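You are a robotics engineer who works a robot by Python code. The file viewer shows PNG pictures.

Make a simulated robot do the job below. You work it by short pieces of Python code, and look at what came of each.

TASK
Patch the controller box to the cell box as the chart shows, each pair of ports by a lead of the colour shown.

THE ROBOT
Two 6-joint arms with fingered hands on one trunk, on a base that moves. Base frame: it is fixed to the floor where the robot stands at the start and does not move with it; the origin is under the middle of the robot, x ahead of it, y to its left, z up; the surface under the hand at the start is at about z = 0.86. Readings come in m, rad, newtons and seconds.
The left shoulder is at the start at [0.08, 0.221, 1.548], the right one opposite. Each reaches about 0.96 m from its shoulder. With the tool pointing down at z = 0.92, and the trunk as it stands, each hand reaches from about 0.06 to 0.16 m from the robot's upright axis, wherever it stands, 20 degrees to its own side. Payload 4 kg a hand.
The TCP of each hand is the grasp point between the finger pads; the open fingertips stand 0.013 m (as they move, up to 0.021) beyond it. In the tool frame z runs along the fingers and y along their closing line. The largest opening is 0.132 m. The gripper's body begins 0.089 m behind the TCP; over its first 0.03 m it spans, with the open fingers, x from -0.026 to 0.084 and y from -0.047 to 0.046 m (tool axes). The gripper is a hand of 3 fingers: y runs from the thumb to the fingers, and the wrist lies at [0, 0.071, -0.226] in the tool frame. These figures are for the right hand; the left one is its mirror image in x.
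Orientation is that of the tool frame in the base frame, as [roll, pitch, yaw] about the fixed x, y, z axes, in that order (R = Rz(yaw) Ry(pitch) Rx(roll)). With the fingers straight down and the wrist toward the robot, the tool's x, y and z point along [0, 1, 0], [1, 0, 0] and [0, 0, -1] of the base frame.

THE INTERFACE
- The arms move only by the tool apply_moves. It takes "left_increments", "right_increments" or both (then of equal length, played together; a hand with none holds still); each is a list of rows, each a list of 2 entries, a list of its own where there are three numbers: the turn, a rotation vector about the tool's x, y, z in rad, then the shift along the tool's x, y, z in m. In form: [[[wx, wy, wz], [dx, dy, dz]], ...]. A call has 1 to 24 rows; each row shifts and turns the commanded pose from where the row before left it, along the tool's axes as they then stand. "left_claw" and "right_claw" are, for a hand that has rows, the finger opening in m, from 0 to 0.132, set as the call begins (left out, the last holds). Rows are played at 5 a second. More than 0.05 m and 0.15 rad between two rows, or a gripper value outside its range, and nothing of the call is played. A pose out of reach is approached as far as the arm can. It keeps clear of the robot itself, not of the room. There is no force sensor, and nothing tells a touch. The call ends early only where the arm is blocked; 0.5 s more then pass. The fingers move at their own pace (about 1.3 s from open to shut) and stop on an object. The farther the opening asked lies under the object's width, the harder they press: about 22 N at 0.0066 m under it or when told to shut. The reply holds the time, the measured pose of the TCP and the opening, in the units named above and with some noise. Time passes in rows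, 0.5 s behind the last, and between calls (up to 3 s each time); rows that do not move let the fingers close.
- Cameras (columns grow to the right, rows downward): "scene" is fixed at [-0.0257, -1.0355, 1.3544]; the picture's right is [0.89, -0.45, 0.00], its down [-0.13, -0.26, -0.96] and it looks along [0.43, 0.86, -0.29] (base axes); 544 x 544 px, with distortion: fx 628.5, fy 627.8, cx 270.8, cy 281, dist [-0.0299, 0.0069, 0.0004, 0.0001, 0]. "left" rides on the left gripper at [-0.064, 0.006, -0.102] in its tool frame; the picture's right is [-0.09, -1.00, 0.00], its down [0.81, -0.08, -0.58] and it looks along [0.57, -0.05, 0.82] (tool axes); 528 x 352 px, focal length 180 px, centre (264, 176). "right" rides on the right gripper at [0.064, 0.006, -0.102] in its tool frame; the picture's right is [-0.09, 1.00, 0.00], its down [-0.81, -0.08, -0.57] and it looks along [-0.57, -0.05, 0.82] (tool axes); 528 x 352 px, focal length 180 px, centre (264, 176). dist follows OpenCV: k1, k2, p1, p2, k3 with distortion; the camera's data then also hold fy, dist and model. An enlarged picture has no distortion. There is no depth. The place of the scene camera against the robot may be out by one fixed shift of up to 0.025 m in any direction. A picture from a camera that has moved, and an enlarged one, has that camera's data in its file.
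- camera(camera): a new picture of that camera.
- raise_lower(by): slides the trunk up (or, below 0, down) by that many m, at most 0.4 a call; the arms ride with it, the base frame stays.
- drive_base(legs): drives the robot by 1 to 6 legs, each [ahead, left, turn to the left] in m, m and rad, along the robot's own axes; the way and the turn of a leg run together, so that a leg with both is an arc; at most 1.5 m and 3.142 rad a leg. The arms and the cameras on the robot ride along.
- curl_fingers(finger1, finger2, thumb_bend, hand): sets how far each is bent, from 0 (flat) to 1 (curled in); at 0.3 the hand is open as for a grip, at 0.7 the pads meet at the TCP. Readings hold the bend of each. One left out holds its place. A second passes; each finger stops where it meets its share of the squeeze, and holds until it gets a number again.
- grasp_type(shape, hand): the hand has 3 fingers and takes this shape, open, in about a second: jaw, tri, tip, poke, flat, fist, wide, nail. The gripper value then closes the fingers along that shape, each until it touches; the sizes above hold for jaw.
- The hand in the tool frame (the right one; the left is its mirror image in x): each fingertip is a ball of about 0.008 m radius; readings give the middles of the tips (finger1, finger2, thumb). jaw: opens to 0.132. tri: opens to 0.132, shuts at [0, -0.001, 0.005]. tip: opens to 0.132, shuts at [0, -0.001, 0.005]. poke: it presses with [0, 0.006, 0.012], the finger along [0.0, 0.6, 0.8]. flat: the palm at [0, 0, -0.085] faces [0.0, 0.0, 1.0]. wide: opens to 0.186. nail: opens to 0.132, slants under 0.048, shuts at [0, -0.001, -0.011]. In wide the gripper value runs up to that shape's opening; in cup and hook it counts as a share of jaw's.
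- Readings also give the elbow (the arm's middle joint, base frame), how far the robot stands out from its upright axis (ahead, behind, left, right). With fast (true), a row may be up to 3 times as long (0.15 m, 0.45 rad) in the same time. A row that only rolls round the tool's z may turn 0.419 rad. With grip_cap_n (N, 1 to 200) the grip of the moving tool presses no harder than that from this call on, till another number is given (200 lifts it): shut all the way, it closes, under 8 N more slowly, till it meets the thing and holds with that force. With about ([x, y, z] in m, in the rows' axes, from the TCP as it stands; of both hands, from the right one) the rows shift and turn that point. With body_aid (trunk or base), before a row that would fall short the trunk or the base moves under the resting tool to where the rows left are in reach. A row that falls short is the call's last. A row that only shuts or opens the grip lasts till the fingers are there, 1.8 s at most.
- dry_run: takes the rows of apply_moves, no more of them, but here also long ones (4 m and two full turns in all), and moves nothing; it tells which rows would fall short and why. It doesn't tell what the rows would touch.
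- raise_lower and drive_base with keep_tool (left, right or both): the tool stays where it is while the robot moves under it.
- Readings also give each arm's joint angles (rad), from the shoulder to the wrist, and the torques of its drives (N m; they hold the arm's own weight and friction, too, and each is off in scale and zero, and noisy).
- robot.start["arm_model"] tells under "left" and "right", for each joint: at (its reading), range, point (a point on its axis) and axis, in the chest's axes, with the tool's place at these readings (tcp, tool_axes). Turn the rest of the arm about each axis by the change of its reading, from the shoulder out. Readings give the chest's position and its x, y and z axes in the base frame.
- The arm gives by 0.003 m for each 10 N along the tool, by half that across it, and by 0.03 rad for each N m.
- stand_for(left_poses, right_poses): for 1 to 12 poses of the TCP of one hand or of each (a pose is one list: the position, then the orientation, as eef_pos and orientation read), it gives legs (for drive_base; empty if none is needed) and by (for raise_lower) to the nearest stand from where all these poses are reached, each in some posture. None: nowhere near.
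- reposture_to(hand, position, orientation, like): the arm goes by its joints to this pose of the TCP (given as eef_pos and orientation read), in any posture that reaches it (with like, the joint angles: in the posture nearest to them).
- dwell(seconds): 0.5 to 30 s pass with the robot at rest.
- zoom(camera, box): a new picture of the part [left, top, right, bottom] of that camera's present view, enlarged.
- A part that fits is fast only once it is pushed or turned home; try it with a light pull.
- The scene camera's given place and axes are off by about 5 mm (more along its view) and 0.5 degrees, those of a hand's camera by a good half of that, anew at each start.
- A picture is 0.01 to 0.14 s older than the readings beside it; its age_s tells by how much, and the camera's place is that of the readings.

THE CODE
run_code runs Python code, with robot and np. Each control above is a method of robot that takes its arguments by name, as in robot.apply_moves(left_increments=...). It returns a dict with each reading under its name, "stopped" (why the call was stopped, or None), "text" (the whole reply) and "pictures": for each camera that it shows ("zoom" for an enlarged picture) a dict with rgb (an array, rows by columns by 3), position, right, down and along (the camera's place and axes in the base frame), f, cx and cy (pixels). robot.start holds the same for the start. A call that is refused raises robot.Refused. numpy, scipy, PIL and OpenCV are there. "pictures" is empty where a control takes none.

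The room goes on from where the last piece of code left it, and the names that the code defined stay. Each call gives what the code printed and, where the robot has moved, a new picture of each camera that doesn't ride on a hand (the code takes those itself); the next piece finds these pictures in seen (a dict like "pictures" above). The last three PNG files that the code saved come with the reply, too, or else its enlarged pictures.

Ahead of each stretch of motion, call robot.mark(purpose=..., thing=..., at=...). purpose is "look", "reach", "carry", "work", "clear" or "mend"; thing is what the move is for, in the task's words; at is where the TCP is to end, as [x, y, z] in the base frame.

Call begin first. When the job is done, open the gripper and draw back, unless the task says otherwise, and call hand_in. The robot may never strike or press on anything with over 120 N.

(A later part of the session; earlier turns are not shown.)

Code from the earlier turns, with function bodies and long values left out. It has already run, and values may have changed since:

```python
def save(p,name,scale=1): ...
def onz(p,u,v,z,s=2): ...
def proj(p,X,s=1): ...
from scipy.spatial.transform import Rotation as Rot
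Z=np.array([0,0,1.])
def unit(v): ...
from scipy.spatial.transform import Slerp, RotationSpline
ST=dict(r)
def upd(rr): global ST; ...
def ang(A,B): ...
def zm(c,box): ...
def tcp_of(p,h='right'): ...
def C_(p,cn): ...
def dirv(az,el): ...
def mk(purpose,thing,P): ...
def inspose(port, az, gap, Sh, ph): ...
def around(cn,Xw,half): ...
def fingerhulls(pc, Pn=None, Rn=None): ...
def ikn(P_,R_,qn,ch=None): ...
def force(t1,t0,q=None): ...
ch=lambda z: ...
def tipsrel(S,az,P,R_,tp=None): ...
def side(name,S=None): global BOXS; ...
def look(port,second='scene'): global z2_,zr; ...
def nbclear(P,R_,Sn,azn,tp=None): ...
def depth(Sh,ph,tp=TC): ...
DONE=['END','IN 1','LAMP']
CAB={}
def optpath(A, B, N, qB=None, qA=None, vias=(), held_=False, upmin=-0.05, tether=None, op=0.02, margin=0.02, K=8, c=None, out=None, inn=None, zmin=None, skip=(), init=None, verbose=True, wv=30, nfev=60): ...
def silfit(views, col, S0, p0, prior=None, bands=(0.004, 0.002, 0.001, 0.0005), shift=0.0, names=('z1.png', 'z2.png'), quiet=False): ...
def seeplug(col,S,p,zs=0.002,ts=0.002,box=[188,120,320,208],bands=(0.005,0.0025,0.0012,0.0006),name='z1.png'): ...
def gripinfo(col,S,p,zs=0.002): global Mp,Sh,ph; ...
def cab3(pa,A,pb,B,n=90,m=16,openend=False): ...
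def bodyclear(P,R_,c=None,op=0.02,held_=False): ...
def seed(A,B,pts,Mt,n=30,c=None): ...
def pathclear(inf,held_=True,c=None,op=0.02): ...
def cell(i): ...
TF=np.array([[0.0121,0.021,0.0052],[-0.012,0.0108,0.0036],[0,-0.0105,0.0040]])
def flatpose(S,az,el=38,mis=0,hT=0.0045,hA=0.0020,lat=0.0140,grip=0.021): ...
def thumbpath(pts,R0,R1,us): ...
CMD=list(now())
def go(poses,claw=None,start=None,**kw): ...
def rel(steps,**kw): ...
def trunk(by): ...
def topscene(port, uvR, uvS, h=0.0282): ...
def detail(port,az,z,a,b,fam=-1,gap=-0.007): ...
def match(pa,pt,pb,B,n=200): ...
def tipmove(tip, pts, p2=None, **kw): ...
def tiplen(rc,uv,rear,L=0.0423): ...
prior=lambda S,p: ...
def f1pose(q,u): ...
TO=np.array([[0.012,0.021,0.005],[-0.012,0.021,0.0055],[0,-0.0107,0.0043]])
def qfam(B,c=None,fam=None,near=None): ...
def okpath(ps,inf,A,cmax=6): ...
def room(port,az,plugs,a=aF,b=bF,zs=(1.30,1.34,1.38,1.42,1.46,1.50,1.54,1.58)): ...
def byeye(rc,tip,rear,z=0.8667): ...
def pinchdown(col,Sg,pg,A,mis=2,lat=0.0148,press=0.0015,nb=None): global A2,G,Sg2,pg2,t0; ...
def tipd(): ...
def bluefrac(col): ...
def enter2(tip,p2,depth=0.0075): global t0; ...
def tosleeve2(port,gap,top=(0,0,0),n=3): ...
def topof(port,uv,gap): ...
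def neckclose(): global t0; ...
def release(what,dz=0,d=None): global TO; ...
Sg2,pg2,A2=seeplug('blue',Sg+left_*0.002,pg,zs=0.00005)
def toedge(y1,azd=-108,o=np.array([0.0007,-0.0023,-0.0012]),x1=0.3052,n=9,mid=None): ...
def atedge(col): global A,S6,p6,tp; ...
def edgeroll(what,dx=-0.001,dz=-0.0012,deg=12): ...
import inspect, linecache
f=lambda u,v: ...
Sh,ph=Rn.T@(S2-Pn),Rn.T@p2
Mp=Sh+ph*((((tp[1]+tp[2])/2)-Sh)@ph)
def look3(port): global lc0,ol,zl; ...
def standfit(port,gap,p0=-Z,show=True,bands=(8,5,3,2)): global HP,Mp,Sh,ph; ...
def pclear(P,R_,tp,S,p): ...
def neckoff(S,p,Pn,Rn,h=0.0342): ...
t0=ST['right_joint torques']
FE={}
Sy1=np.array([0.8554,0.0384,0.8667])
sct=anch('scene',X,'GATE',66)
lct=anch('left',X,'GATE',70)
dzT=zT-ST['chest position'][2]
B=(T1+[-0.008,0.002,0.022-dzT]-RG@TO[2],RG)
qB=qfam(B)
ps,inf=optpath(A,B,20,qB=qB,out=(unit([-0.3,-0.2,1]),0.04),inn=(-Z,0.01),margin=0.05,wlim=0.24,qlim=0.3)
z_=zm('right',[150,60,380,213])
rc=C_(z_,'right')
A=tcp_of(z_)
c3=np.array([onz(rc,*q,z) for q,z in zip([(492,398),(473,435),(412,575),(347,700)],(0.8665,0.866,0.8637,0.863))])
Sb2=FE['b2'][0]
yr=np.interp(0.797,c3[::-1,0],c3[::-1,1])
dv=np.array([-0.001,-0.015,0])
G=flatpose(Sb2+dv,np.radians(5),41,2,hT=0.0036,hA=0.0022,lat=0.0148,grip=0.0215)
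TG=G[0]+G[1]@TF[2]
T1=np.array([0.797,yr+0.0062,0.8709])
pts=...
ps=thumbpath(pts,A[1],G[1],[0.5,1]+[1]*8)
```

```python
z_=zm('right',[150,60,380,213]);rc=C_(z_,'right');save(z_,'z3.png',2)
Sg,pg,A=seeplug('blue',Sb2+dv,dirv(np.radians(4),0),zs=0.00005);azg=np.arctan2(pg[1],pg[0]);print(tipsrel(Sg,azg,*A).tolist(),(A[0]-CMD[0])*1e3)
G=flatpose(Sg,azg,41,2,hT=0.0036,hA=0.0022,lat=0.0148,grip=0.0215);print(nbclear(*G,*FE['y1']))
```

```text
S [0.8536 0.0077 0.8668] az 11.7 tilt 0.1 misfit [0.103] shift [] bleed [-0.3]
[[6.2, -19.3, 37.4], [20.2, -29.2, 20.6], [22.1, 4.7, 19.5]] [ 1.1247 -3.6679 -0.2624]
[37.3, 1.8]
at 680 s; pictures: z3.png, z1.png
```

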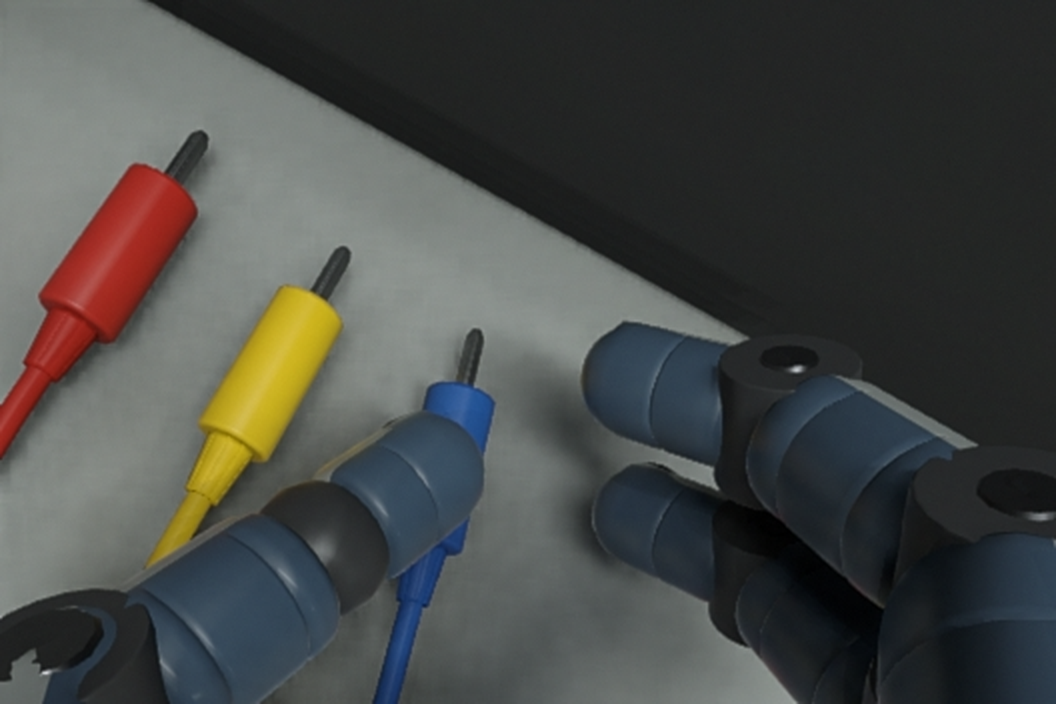

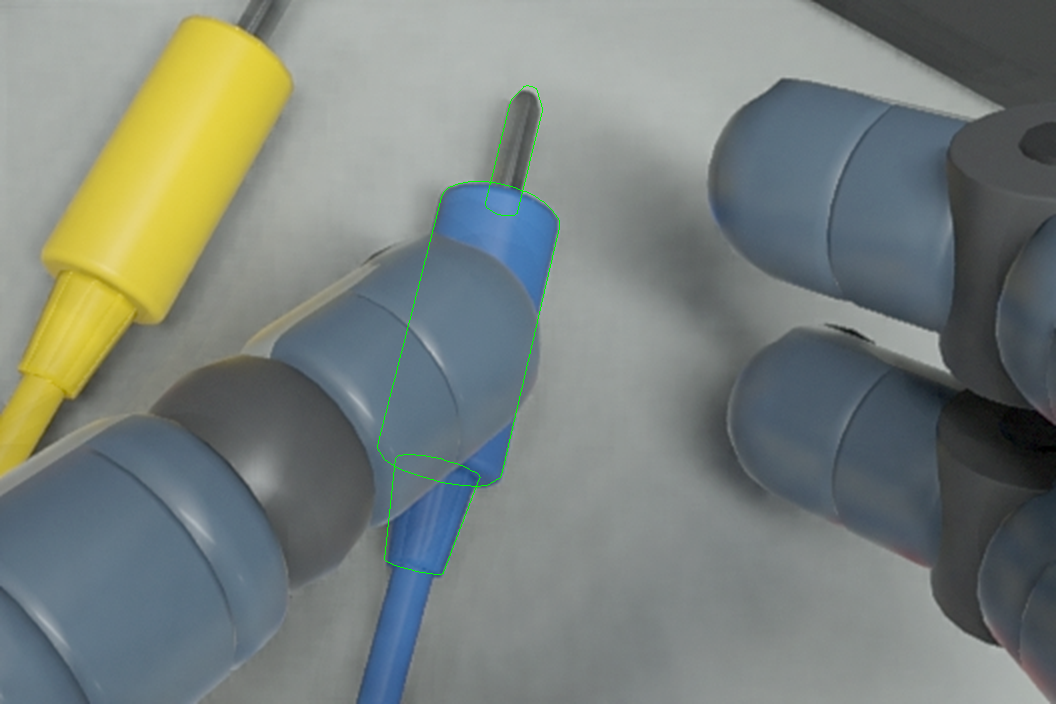

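```python
print(bodyclear(*G));mk('reach','third blue lead, far plug',G[0])
def pinchdown(col,Sg,pg,A,mis=2,lat=0.0148,press=0.0022,nb=None):
    global t0,G,Sg2,pg2,A2
    azg=np.arctan2(pg[1],pg[0]);G=flatpose(Sg,azg,41,mis,hT=0.0036,hA=0.0022,lat=lat,grip=0.0215);left_=np.cross(Z,dirv(azg,0))
    if nb is not None: print('neighbour',nbclear(*G,*nb))
    h=(A[0]-G[0])[2];t0=ST['right_joint torques'];ps=[(G[0]+Z*z+left_*l,G[1]) for z,l in((0.018,0.001),(0.011,0.0008),(0.005,0.0004),(0.001,0),(-press,0)) if z<h-0.002]
    if ang(A[1],G[1])>0.06 or np.linalg.norm((A[0]-G[0])[:2])>0.006: ps=[((A[0]*0.45+ps[0][0]*0.55)*[1,1,0]+Z*(A[0][2]-0.001),Slerp([0,1],Rot.from_matrix([A[1],G[1]]))(0.55).as_matrix())]+ps
    go(ps,start=A);print(force(ST['right_joint torques'],t0),ST['right_fingertips'])
    Sg2,pg2,A2=seeplug(col,Sg,pg,zs=0.00005);az2=np.arctan2(pg2[1],pg2[0]);tr=tipsrel(Sg2,az2,*A2,tp=ST['right_fingertips']);print(tr.tolist(),(A2[0]-G[0])*1e3);return tr
tr=pinchdown('blue',Sg,pg,A,nb=FE['y1'])
```

```text
([0.08, 0.76, 0.0, 0.79, 0.78, -1.4, 0.39], 0.6, {'table': 0})
neighbour [37.3, 1.8]
t 681.6 err [-1.3  1.8  2.1] to CMD [-0.1 -1.9  1.8] [ 0.001 -0.008  0.002] cz 1.3362
[-1.3098 -1.5023 -1.982 ] [[0.0121, 0.0213, 0.0048], [-0.0123, 0.0211, 0.0054], [0.0003, -0.0103, 0.0035]]
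S [0.8525 0.0085 0.8668] az 11.7 tilt 0.0 misfit [0.103] shift [] bleed [-0.1]
[[3.7, -5.5, 21.2], [16.4, -16.9, 3.8], [22.7, 16.4, 4.0]] [-1.4673  2.3125 -0.5297]
at 682 s; pictures: scene, z1.png
```

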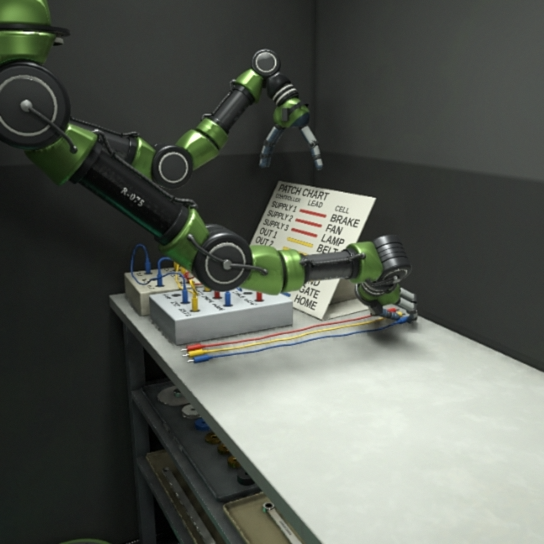

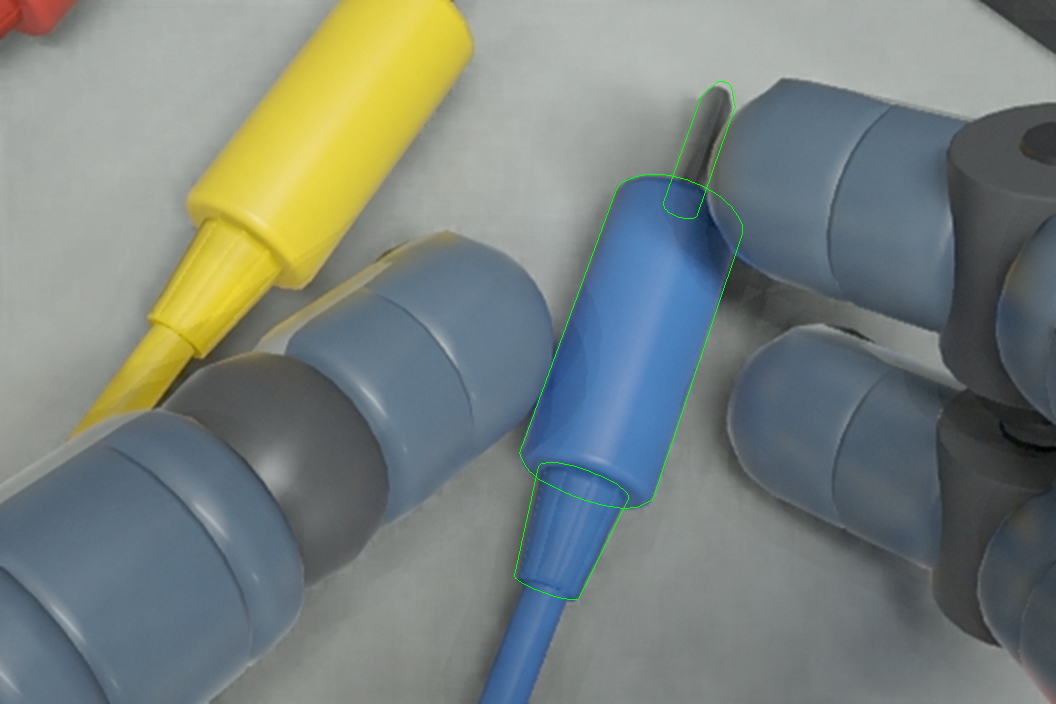

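```python
rel([[0.0002,-0.0006,-0.0012]]);print(force(ST['right_joint torques'],t0))
Sg2,pg2,A2=seeplug('blue',Sg2,pg2,zs=0.00005);tr=tipsrel(Sg2,np.arctan2(pg2[1],pg2[0]),*A2,tp=ST['right_fingertips']);print(tr.tolist())
r=upd(robot.curl_fingers(finger2=0.73,hand='right'));print(r['right_bend'],r['right_fingertips'])
```

```text
t 682.4 None moved [2.0238 0.3821 0.4103] asked [ 0.2 -0.6 -1.2] to CMD [ 1.6 -0.4  3. ] [[0.0121, 0.0213, 0.0048], [-0.0123, 0.0211, 0.0054], [-0.0006, -0.01, 0.0038]] [0.62, 0.62, 0.68]
[-1.7535 -0.5495 -4.9601]
S [0.8539 0.0096 0.8669] az 11.8 tilt 0.0 misfit [0.098] shift [] bleed [-0.2]
[[3.2, -6.4, 21.6], [15.9, -17.7, 4.1], [22.3, 14.9, 3.6]]
[0.62, 0.7, 0.66] [[0.0121, 0.0213, 0.0048], [-0.0122, 0.0083, 0.0031], [-0.0005, -0.0128, 0.0034]]
at 684 s; pictures: scene, z1.png
```

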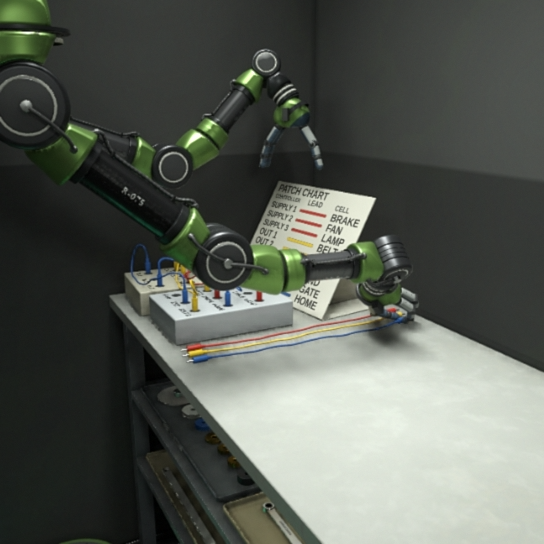

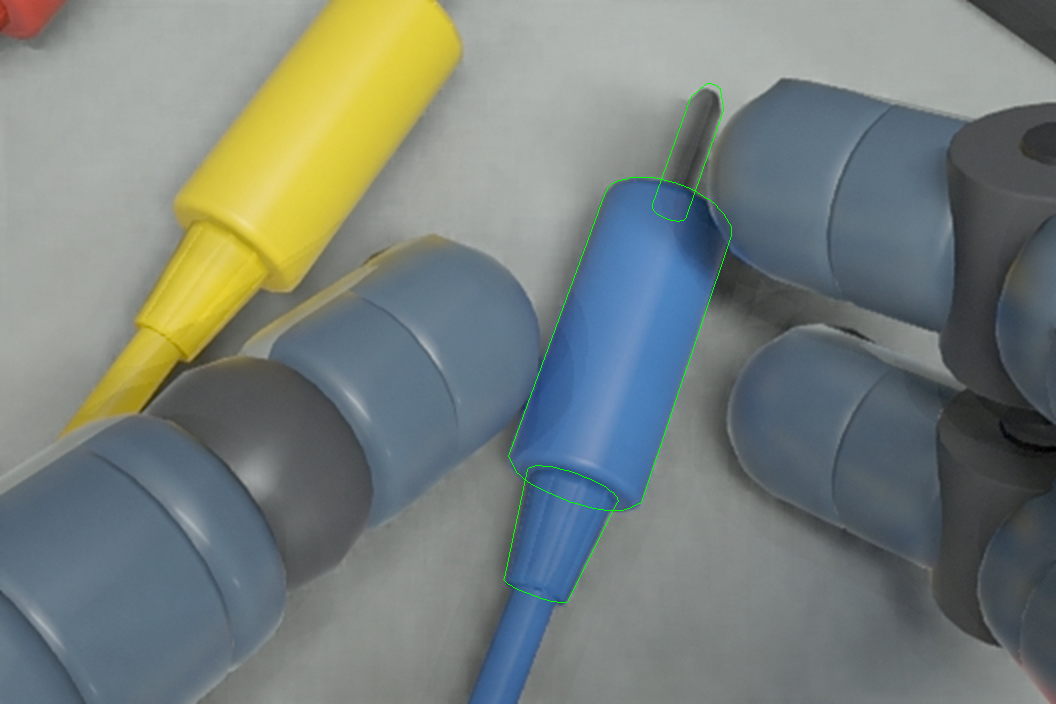

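```python
Sg3,pg3,A3=gripinfo('blue',Sg2,pg2,zs=0.00005);tp=np.array(ST['right_fingertips']);print(tipsrel(Sg3,np.arctan2(pg3[1],pg3[0]),*A3,tp=tp).tolist(),force(ST['right_joint torques'],t0),(A3[0]-CMD[0])*1e3);zA=side('z2.png',Sg3+[-0.01,0.0,0.006])
for az in(-120,-105,-90,-75,-60,-45,-30,-15,0):
    print(az,room('GATE',az,list(DONE),a=Sh,b=ph))
    for z in(1.366,1.46): detail('GATE',az,z,Sh,ph,fam=1 if az>-80 else -1)
```

```text
S [0.8523 0.0118 0.867 ] az 8.9 tilt 0.2 misfit [0.092] shift [] bleed [-0.3]
tips [[0.0121, 0.0213, 0.0048], [-0.0122, 0.0083, 0.0031], [-0.0005, -0.0128, 0.0034]] d,grip,angle [ 2.6 21.6 41.2] axial A-T -2.5 tip distance 24.1
[[1.3, -9.9, 21.9], [20.3, -11.2, 2.0], [22.8, 12.8, 3.2]] [-2.3705  0.6981 -5.6842] [ 2.1137 -1.3568  3.312 ]
-120 (np.float64(0.43544231543440115), 1.3, 0.44, -2.3, 'BRAKE', 7, 133, 247)
-120 0.57 [-0.58, -0.03, 0.0, 1.99, -0.43, -0.76, -2.15] {'BRAKE': (8, 14), 'red8': [(-3, 11), (3, 12)], 'r4': [(-11, 14), (2, 15)], 'b3': [(-12, 14), (0, 15)]}
-120 0.81 [-0.58, -0.07, 0.0, 1.75, -0.61, -0.52, -1.93] {'BRAKE': (8, 14), 'red8': [(-2, 11), (3, 12)], 'r4': [(-11, 14), (2, 15)], 'b3': [(-12, 14), (0, 15)]}
-105 (np.float64(0.42812553163073763), 1.3, 0.33, -2.7, 'BRAKE', 5, 131, 252)
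-105 0.29 [-0.44, -0.01, 0.0, 1.96, 0.14, -0.7, -2.71] {'BRAKE': (10, 14), 'red8': [(2, 3), (2, 11), (-3, 12)], 'r4': [(3, 14), (3, 15)], 'b3': [(-4, 14), (1, 15)]}
-105 0.2 [-0.44, -0.04, 0.0, 1.73, 0.22, -0.43, -2.8] {'BRAKE': (10, 14), 'red8': [(2, 3), (3, 11), (-3, 12)], 'r4': [(3, 14), (3, 15)], 'b3': [(-4, 14), (1, 15)]}
-90 (np.float64(0.4692019821902766), 1.54, 0.42, 2.4, 'LAMP', 13, 130, 255)
-90 -
-90 -
-75 (0.5, 1.42, 0.27, 2.6, 'LAMP', 24, 114, 250)
-75 0.2 [-0.25, 0.17, 0.0, 1.75, 0.93, -1.03, 2.8] {'red8': [(-1, 3), (-6, 4), (-7, 12), (3, 14)]}
-75 0.48 [-0.25, 0.14, 0.0, 1.5, 1.09, -0.89, 2.52] {'red8': [(-1, 3), (-6, 4), (-7, 12)]}
-60 (np.float64(0.4954709978672974), 1.34, 0.28, 2.7, 'LAMP', 19, 89, 246)
-60 0.41 [-0.21, 0.3, 0.0, 1.57, 1.11, -1.25, 2.59] {'red8': [(-14, 4), (-1, 12), (-9, 14), (0, 15)]}
-60 0.67 [-0.21, 0.28, 0.0, 1.32, 1.21, -1.14, 2.33] {'red8': [(-14, 4), (-1, 12), (-9, 14), (0, 15)]}
-45 (0.5, 1.3, 0.36, 2.6, 'LAMP', 30, 68, 241)
-45 0.55 [-0.21, 0.44, 0.0, 1.35, 1.22, -1.46, 2.42] {'red8': [(-2, 4), (-3, 15)]}
-45 0.64 [-0.21, 0.45, 0.0, 1.07, 1.26, -1.36, 2.15] {'red8': [(-2, 4), (-3, 15)]}
-30 (0.5, 1.3, 0.3, 2.4, 'LAMP', 43, 53, 235)
-30 0.36 [-0.23, 0.6, 0.0, 1.09, 1.26, -1.65, 2.25] {}
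-30 0.46 [-0.23, 0.65, 0.0, 0.72, 1.26, -1.55, 1.95] {}
-15 (0.5, 1.42, 0.28, 1.8, 'SUPPLY 3', 50, 41, 230)
-15 0.19 [-0.27, 0.79, 0.0, 0.76, 1.24, -1.82, 2.03] {}
-15 -
0 (np.float64(0.16148324567791425), 1.3, -0.02, 2.0, 'SUPPLY 3', 45, 16, 222)
0 -
0 -
at 684 s; pictures: z1.png, z2.png
```

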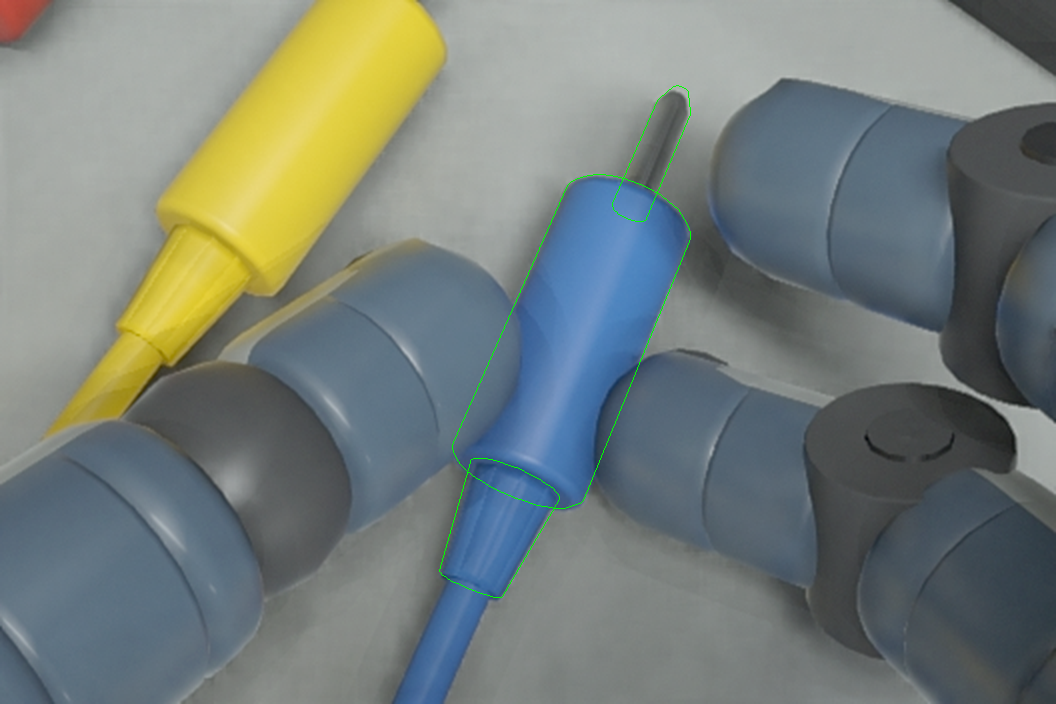

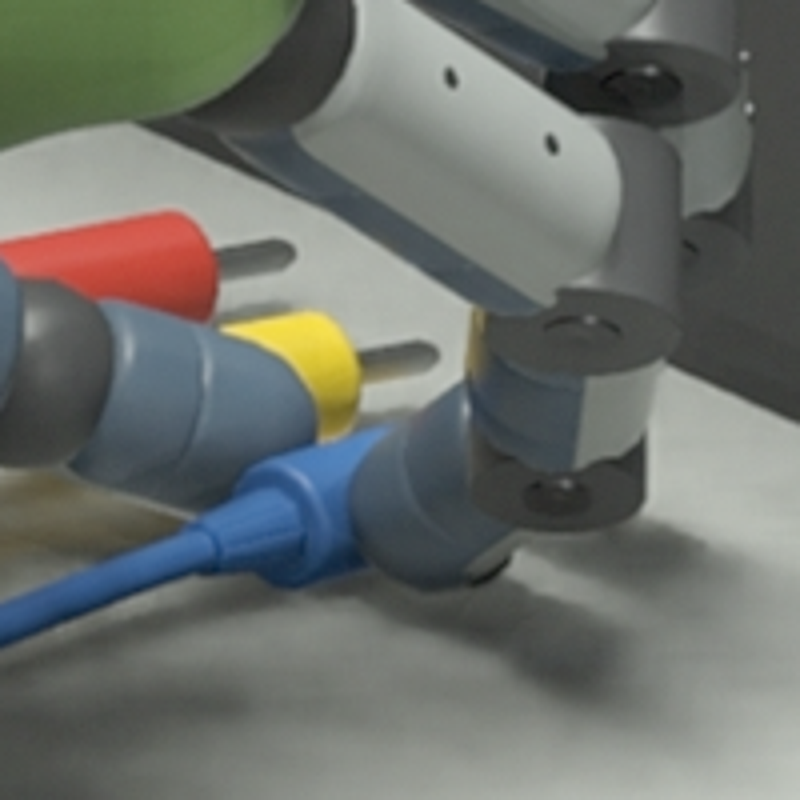

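```python
zc_=ST['chest position'][2]+0.03;cc=ch(zc_);A=(CMD[0]+Z*0.03,CMD[1]);B=inspose('GATE',-32,0.016,Sh,ph);print(bodyclear(*B,c=cc,held_=True),np.degrees(ang(A[1],B[1])))
V=[[0.812,-0.015,0.965],[0.72,-0.02,1.02],[0.585,0.09,1.06]]
qA=ikn(*A,np.array(ST['right_joint angles']),cc);qB=qfam(B,cc,1)
Q0=seed(A,B,[(V[0],0.05),(V[1],0.3),(V[2],0.7),([0.545,0.225,1.02],1)],Mp,c=cc)
ps,inf=optpath(A,B,24,held_=True,init=Q0,vias=V,wv=25,upmin=-0.05,out=((-0.2,0,1),0.02),inn=((0,0.3,-1),0.025),margin=0.025,c=cc,qA=qA,qB=qB)
print(np.round([p+R_@Mp for p,R_ in ps][::2],3).tolist());pathclear(inf,c=cc);print(np.round(inf['Q'][::4],2));print(np.round([R_@ph for p,R_ in ps][::3],2).tolist())
```

```text
([-0.23, 0.58, 0.0, 1.19, 1.27, -1.64, 2.33], 0.36, {'cell': 15, 'plugs': 35, 'cables': 6}) 97.07041230337167
{'cost': 0.59, 'pen': {'len': 0.11, 'rot': 0.08, 'q': 0.07, 'acc': 0.19, 'qacc': 0.11}, 'clear': {'cables': 0.017}, 'wmax': 0.107, 'vmax': 0.029, 'upmin': -0.0, 'end': [0.133, 0.059]}
[[0.827, 0.009, 0.903], [0.819, -0.002, 0.94], [0.8, -0.018, 0.972], [0.762, -0.025, 1.0], [0.716, -0.018, 1.022], [0.668, 0.006, 1.04], [0.624, 0.043, 1.053], [0.589, 0.09, 1.058], [0.566, 0.142, 1.052], [0.554, 0.193, 1.035], [0.547, 0.231, 1.013], [0.544, 0.251, 0.979]]
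table [28, 37, 55, 74, 89, 99, 99, 99, 99, 99, 99, 99, 99, 99, 99, 99, 99, 99, 99, 99, 99, 99, 99, 85, 75]
cell [99, 99, 99, 99, 99, 99, 99, 99, 99, 99, 99, 99, 99, 99, 99, 99, 99, 99, 92, 82, 71, 59, 42, 25, 16]
cables [99, 99, 99, 99, 99, 99, 99, 99, 99, 99, 99, 99, 99, 99, 99, 86, 63, 46, 36, 28, 25, 23, 17, 9, 6]
[[ 0.08  0.77  0.    0.75  0.79 -1.39  0.37]
 [ 0.13  0.79  0.    0.92  0.9  -1.59  0.71]
 [ 0.2   0.71  0.    1.22  1.09 -1.8   1.26]
 [ 0.19  0.59  0.    1.49  1.31 -1.86  1.82]
 [ 0.04  0.55  0.    1.55  1.4  -1.85  2.18]
 [-0.16  0.58  0.    1.37  1.34 -1.77  2.3 ]
 [-0.23  0.58  0.    1.19  1.27 -1.64  2.33]]
[[0.99, 0.15, -0.03], [0.98, 0.05, -0.18], [0.92, -0.02, -0.4], [0.78, -0.03, -0.62], [0.6, 0.05, -0.8], [0.4, 0.11, -0.91], [0.21, 0.09, -0.97], [0.07, 0.03, -1.0]]
at 684 s; pictures: none, as the robot has not moved
```

```python
ps,inf=optpath(A,B,20,held_=True,init=Q0,vias=V,wv=25,upmin=-0.05,out=((-0.2,0,1),0.02),inn=((0,0.3,-1),0.025),margin=0.03,c=cc,qA=qA,qB=qB);pathclear(inf,c=cc)
mk('carry','third blue lead, plug to GATE',B[0]);trunk(0.03);zq=zm('right',[215,135,305,195]);save(zq,'z3.png',1);print(tipd())
if tipd()>20.5 and inf['wmax']<0.15 and inf['vmax']<0.05 and inf['cost']<3: go(ps);print(ST['right_fingertips'],tipd())
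```

```text
{'cost': 0.82, 'pen': {'len': 0.14, 'rot': 0.09, 'q': 0.08, 'acc': 0.3, 'qacc': 0.16}, 'clear': {'cables': 0.021}, 'wmax': 0.125, 'vmax': 0.035, 'upmin': -0.0, 'end': [0.156, 0.074]}
table [28, 40, 61, 81, 97, 99, 99, 99, 99, 99, 99, 99, 99, 99, 99, 99, 99, 99, 99, 89, 75]
cell [99, 99, 99, 99, 99, 99, 99, 99, 99, 99, 99, 99, 99, 99, 99, 94, 82, 70, 51, 29, 16]
cables [99, 99, 99, 99, 99, 99, 99, 99, 99, 99, 99, 99, 99, 79, 54, 41, 32, 26, 21, 11, 6]
685.3 None [0.0063, 0.169, 1.361] to CMD [ 1.9 -1.6 -1.3] [[0.0121, 0.0213, 0.0048], [-0.012, 0.0067, 0.0029], [-0.0002, -0.0143, 0.0033]]
24.091492274244864
t 690.2 err [-0.5 -1.4  0.1] to CMD [-0.5 -1.4  0.1] [-0.    -0.    -0.002] cz 1.3597
[[0.0121, 0.0213, 0.0048], [-0.0118, 0.0015, 0.0009], [-0.0005, -0.0114, 0.0046]] 17.543944824354643
at 690 s; pictures: scene, z3.png
```

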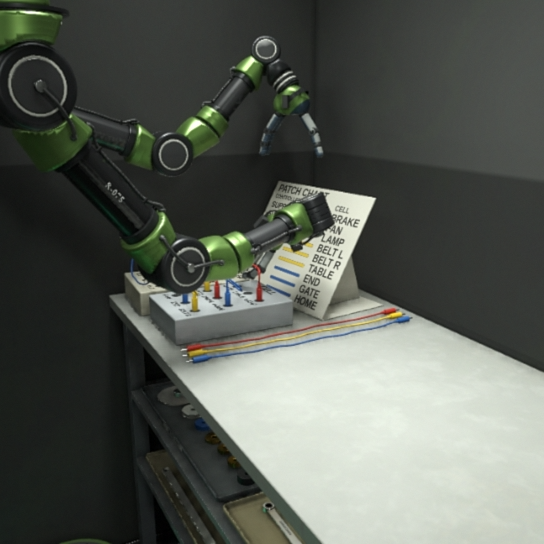

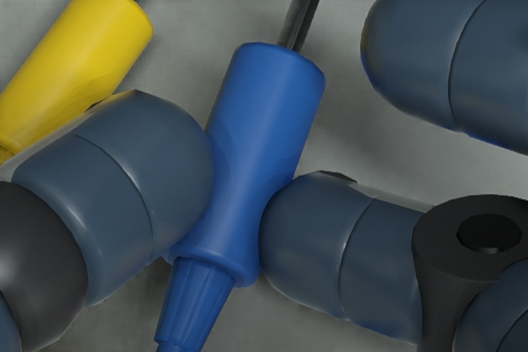

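```python
look('GATE');save(around('left',np.array([0.5,0.15,0.92]),110),'z3.png',2)
```

```text
crop origin (384, 408)
at 690 s; pictures: z1.png, z2.png, z3.png
```

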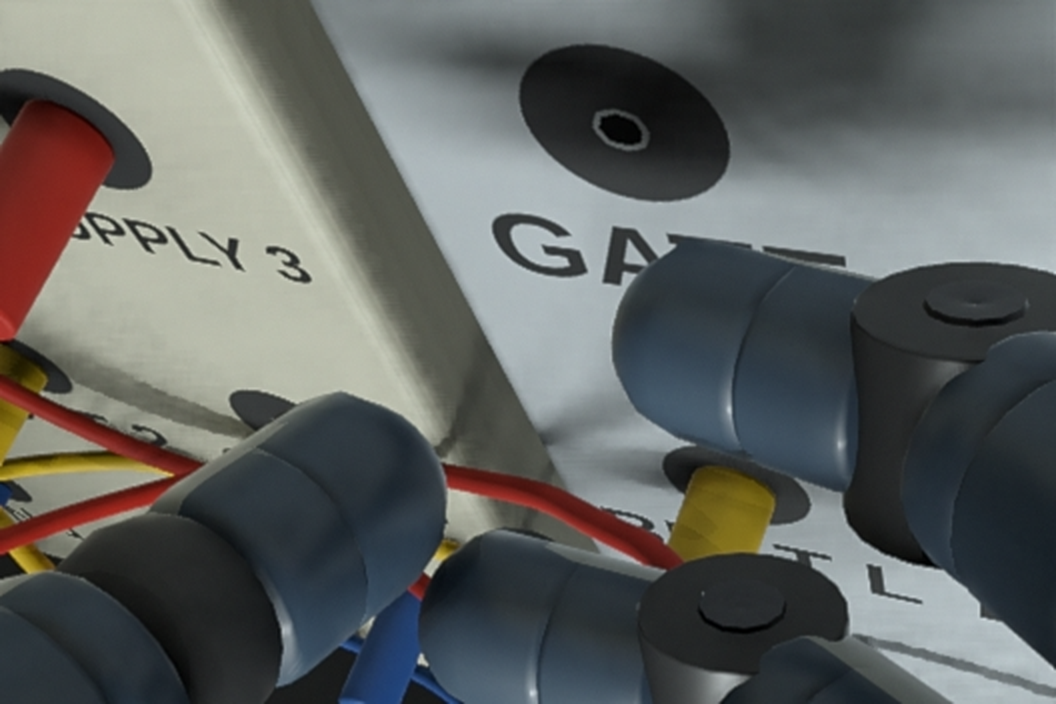

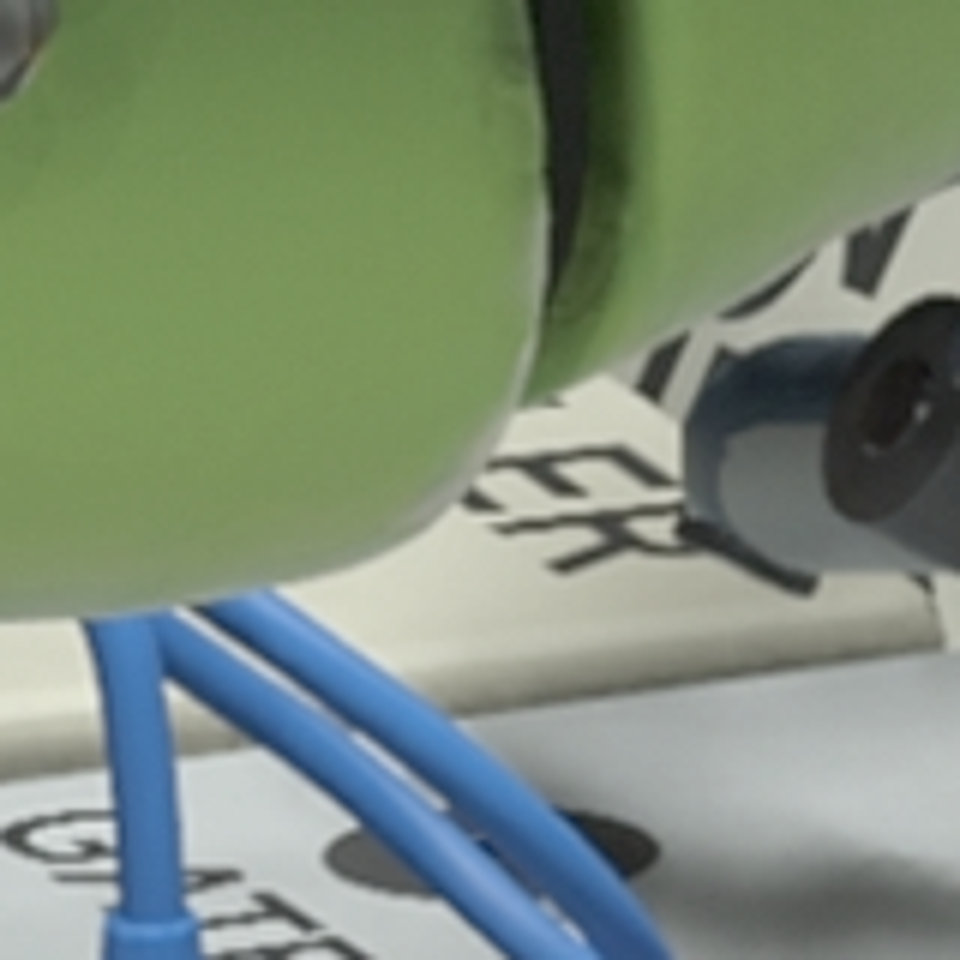

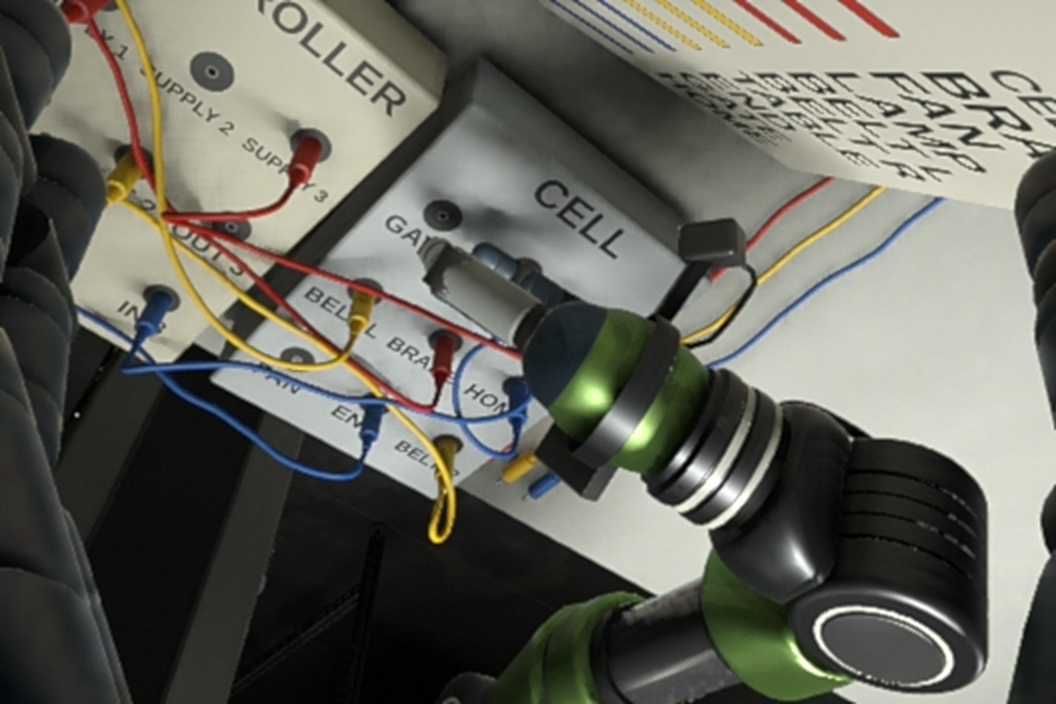

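```python
scn=C_(around('scene',np.array([0.82,0.02,0.87]),55),'scene');save(scn,'z3.png',2)
ks=[k for k in linecache.cache if k.startswith('code')]
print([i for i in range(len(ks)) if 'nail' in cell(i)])
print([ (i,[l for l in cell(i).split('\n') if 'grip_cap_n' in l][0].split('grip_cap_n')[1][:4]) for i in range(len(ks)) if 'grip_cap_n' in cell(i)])
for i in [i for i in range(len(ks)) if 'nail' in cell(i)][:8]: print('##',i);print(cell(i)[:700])
```

```text
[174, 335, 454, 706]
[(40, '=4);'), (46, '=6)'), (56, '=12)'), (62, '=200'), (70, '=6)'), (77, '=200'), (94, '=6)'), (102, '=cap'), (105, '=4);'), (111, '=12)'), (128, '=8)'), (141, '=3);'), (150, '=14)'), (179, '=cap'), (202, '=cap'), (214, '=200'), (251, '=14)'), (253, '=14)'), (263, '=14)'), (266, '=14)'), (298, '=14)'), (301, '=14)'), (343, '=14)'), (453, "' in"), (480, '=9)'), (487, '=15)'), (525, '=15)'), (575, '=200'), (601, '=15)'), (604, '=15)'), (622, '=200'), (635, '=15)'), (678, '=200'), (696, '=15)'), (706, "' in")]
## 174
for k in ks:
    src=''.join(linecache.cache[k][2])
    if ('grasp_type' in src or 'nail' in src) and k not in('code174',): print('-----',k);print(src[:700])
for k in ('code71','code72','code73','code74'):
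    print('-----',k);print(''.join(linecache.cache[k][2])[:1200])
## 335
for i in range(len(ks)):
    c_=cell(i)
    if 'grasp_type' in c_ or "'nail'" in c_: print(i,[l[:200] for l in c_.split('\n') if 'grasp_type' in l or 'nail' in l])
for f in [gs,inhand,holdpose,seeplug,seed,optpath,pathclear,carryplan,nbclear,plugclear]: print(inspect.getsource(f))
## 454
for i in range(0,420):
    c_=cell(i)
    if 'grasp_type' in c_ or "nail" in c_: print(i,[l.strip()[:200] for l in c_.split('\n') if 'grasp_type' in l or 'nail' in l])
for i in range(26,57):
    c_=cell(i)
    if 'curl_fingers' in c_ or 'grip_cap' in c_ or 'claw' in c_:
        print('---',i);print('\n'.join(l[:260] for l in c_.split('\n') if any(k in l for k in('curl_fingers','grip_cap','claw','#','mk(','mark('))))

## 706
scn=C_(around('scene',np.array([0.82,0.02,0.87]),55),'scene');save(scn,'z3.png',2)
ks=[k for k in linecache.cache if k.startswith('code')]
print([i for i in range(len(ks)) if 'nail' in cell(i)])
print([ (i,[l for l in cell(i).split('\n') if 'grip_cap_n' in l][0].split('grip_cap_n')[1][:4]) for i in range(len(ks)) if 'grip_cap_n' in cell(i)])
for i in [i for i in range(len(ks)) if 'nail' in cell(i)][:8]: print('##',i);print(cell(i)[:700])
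at 690 s; pictures: z3.png
```

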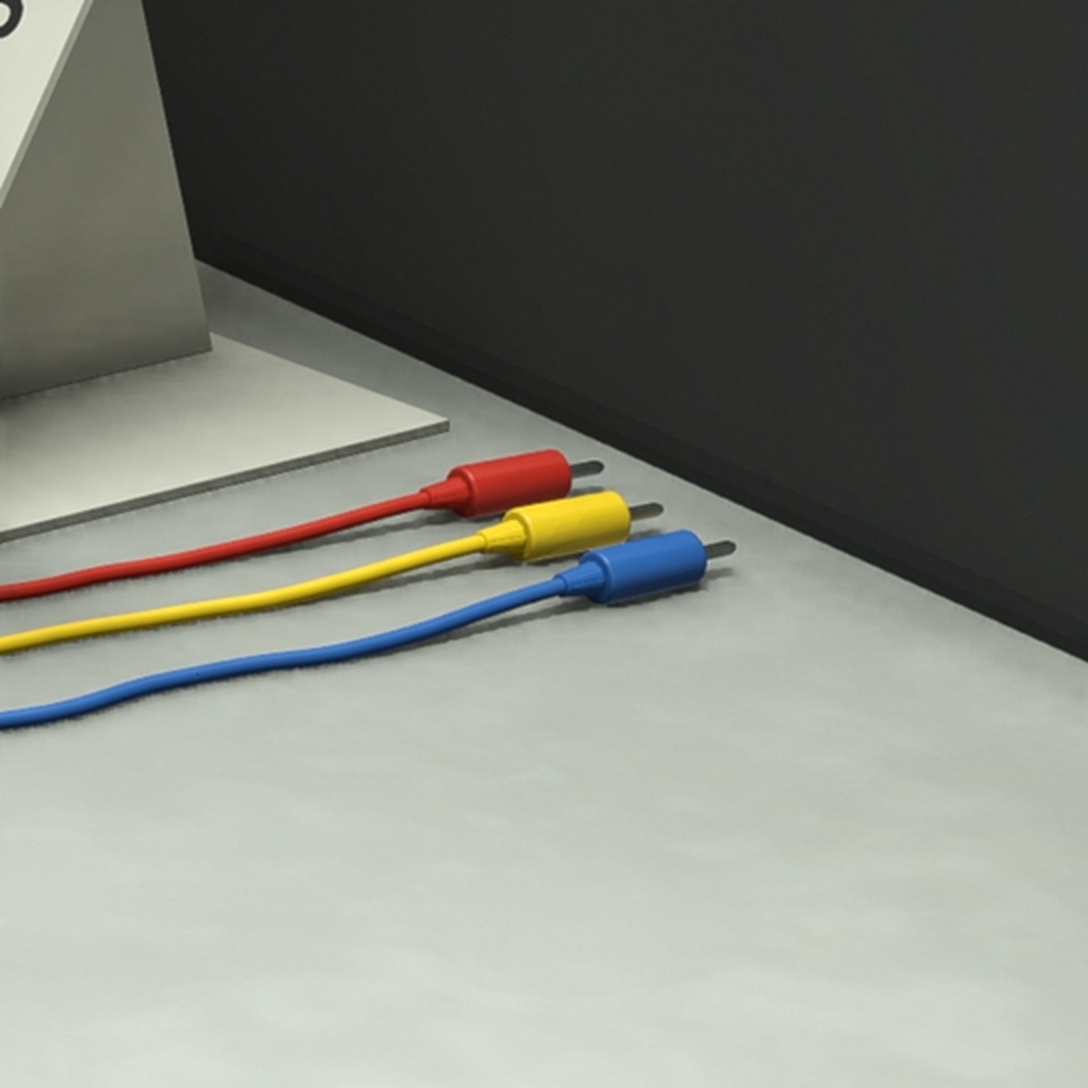

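```python
rcq=C_(zq,'right');Pq,Rq=tcp_of(zq);print(zq.get('age_s'),[k for k in zq])
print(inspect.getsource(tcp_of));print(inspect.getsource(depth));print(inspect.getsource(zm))
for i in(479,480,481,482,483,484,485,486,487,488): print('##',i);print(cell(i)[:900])
```

```text
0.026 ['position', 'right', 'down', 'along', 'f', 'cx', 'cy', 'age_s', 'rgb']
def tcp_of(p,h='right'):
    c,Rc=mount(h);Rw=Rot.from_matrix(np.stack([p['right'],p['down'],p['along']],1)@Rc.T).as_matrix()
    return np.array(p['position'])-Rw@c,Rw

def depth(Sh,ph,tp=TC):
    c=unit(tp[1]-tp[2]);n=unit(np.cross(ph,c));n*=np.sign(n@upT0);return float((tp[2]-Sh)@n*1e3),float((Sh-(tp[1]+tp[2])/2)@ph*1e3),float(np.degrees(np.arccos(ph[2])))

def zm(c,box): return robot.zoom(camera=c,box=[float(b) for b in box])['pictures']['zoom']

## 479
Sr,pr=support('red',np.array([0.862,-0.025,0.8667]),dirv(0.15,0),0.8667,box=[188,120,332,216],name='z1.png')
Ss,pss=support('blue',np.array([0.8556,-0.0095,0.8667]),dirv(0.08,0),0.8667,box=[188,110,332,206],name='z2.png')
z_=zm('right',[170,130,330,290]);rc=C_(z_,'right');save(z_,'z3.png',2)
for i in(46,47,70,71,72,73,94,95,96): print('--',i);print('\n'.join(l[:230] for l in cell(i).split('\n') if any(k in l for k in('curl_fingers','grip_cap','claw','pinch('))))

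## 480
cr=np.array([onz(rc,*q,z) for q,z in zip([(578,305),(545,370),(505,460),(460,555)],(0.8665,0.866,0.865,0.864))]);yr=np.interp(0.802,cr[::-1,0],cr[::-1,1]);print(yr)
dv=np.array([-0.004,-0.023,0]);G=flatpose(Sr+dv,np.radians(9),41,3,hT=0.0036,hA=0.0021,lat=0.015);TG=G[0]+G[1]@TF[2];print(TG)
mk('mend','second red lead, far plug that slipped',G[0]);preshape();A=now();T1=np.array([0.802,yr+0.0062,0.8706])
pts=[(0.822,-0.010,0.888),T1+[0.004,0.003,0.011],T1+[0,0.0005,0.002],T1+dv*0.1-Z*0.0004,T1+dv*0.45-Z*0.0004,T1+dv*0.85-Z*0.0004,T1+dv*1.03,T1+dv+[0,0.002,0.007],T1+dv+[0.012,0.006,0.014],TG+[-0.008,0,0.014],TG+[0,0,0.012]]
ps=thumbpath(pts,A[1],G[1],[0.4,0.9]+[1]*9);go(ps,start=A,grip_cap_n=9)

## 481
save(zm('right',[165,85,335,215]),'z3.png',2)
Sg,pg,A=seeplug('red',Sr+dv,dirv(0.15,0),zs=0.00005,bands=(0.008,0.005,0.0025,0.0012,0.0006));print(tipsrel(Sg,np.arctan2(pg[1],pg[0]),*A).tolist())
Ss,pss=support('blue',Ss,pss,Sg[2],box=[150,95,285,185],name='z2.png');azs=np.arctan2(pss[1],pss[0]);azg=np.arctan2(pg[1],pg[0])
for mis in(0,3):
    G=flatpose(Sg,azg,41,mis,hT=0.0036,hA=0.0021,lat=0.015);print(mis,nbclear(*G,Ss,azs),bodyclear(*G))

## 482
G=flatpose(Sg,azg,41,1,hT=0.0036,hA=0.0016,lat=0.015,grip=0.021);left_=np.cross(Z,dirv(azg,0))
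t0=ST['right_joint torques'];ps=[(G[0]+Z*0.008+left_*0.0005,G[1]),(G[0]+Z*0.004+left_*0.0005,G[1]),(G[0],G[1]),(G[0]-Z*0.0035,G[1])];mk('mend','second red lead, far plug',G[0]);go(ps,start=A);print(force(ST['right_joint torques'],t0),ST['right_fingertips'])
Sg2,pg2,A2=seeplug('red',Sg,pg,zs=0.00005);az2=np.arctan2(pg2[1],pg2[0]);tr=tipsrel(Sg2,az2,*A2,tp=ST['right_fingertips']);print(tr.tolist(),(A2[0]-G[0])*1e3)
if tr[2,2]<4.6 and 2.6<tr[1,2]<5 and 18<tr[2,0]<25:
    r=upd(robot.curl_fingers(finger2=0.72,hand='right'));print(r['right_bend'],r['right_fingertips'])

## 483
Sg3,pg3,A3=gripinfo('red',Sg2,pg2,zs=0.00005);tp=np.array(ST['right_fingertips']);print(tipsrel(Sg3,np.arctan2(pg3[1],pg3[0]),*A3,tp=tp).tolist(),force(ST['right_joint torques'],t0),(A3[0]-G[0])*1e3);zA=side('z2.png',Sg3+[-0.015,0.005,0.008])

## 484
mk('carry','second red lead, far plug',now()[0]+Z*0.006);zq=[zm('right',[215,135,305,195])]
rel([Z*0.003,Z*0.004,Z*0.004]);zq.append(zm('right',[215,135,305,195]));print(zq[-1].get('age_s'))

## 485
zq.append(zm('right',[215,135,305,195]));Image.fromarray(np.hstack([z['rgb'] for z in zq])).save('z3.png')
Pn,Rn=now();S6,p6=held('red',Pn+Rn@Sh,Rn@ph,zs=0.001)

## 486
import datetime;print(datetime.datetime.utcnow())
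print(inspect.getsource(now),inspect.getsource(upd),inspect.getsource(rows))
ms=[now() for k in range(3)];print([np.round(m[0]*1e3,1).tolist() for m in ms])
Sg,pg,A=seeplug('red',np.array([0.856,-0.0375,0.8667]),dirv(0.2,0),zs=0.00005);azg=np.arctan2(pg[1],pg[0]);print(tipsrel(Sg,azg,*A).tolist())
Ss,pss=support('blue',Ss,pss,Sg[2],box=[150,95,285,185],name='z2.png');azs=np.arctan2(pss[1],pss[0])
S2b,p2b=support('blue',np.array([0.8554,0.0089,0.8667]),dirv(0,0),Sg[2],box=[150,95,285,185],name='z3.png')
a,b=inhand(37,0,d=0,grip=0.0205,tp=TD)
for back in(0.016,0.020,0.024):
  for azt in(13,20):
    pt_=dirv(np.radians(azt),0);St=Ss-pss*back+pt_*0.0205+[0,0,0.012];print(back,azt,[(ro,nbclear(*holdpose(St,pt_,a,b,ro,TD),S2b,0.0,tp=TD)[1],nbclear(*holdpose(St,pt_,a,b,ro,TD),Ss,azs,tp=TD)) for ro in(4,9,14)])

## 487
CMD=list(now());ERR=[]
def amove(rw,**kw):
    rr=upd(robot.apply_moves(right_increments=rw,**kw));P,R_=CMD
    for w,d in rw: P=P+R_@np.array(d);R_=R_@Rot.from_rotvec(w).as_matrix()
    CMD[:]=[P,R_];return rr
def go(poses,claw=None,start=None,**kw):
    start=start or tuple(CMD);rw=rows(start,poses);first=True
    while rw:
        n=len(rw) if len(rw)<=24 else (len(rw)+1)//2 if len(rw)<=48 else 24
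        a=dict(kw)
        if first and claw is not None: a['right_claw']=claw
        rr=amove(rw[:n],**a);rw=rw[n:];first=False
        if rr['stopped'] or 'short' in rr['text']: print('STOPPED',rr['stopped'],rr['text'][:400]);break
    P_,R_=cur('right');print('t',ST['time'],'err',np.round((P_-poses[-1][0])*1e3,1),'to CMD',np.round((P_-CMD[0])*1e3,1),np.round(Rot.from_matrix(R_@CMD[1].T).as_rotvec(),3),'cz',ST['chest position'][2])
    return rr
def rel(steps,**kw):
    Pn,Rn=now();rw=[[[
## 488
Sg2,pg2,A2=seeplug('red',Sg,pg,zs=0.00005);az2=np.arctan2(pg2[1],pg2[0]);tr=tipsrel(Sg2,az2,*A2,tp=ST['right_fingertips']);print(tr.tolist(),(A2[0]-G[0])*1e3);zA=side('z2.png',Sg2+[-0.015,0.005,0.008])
at 690 s; pictures: none, as the robot has not moved
```

```python
tq=np.array([[0.0121,0.0213,0.0048],[-0.012,0.0067,0.0029],[-0.0002,-0.0143,0.0033]]);keep=ST['right_fingertips'];ST['right_fingertips']=tq.tolist()
try:
    S0,p0=Pq+Rq@Sh,Rq@ph
    Sq,pq=silfit([(rcq,fingerhulls(rcq,Pq,Rq))],'blue',S0,p0,prior=lambda S_,p_:[(p_[2]-p0[2])/0.03*0.3,(S_[2]-S0[2])/0.005*0.3],bands=(0.003,0.0015,0.0006),names=('z1.png',))
    a_,b_=Rq.T@(Sq-Pq),Rq.T@pq;print(np.round(depth(a_,b_,tq),1),a_*1e3,b_,Sh*1e3,ph,tipsrel(Sq,np.arctan2(pq[1],pq[0]),Pq,Rq,tp=tq).tolist())
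finally: ST['right_fingertips']=keep
```

```text
S [0.8502 0.0139 0.8938] az 12.1 tilt 6.0 misfit [0.174] shift [] bleed [-1.6]
[ 3.1 20.6 46.8] [ 4.1488  4.1353 19.371 ] [0.6125 0.3961 0.684 ] [ 2.486   6.4523 21.1018] [0.5142 0.412  0.7523] [[0.4, -12.5, 20.3], [20.3, -11.3, 0.3], [21.2, 12.8, 1.6]]
at 690 s; pictures: z1.png
```

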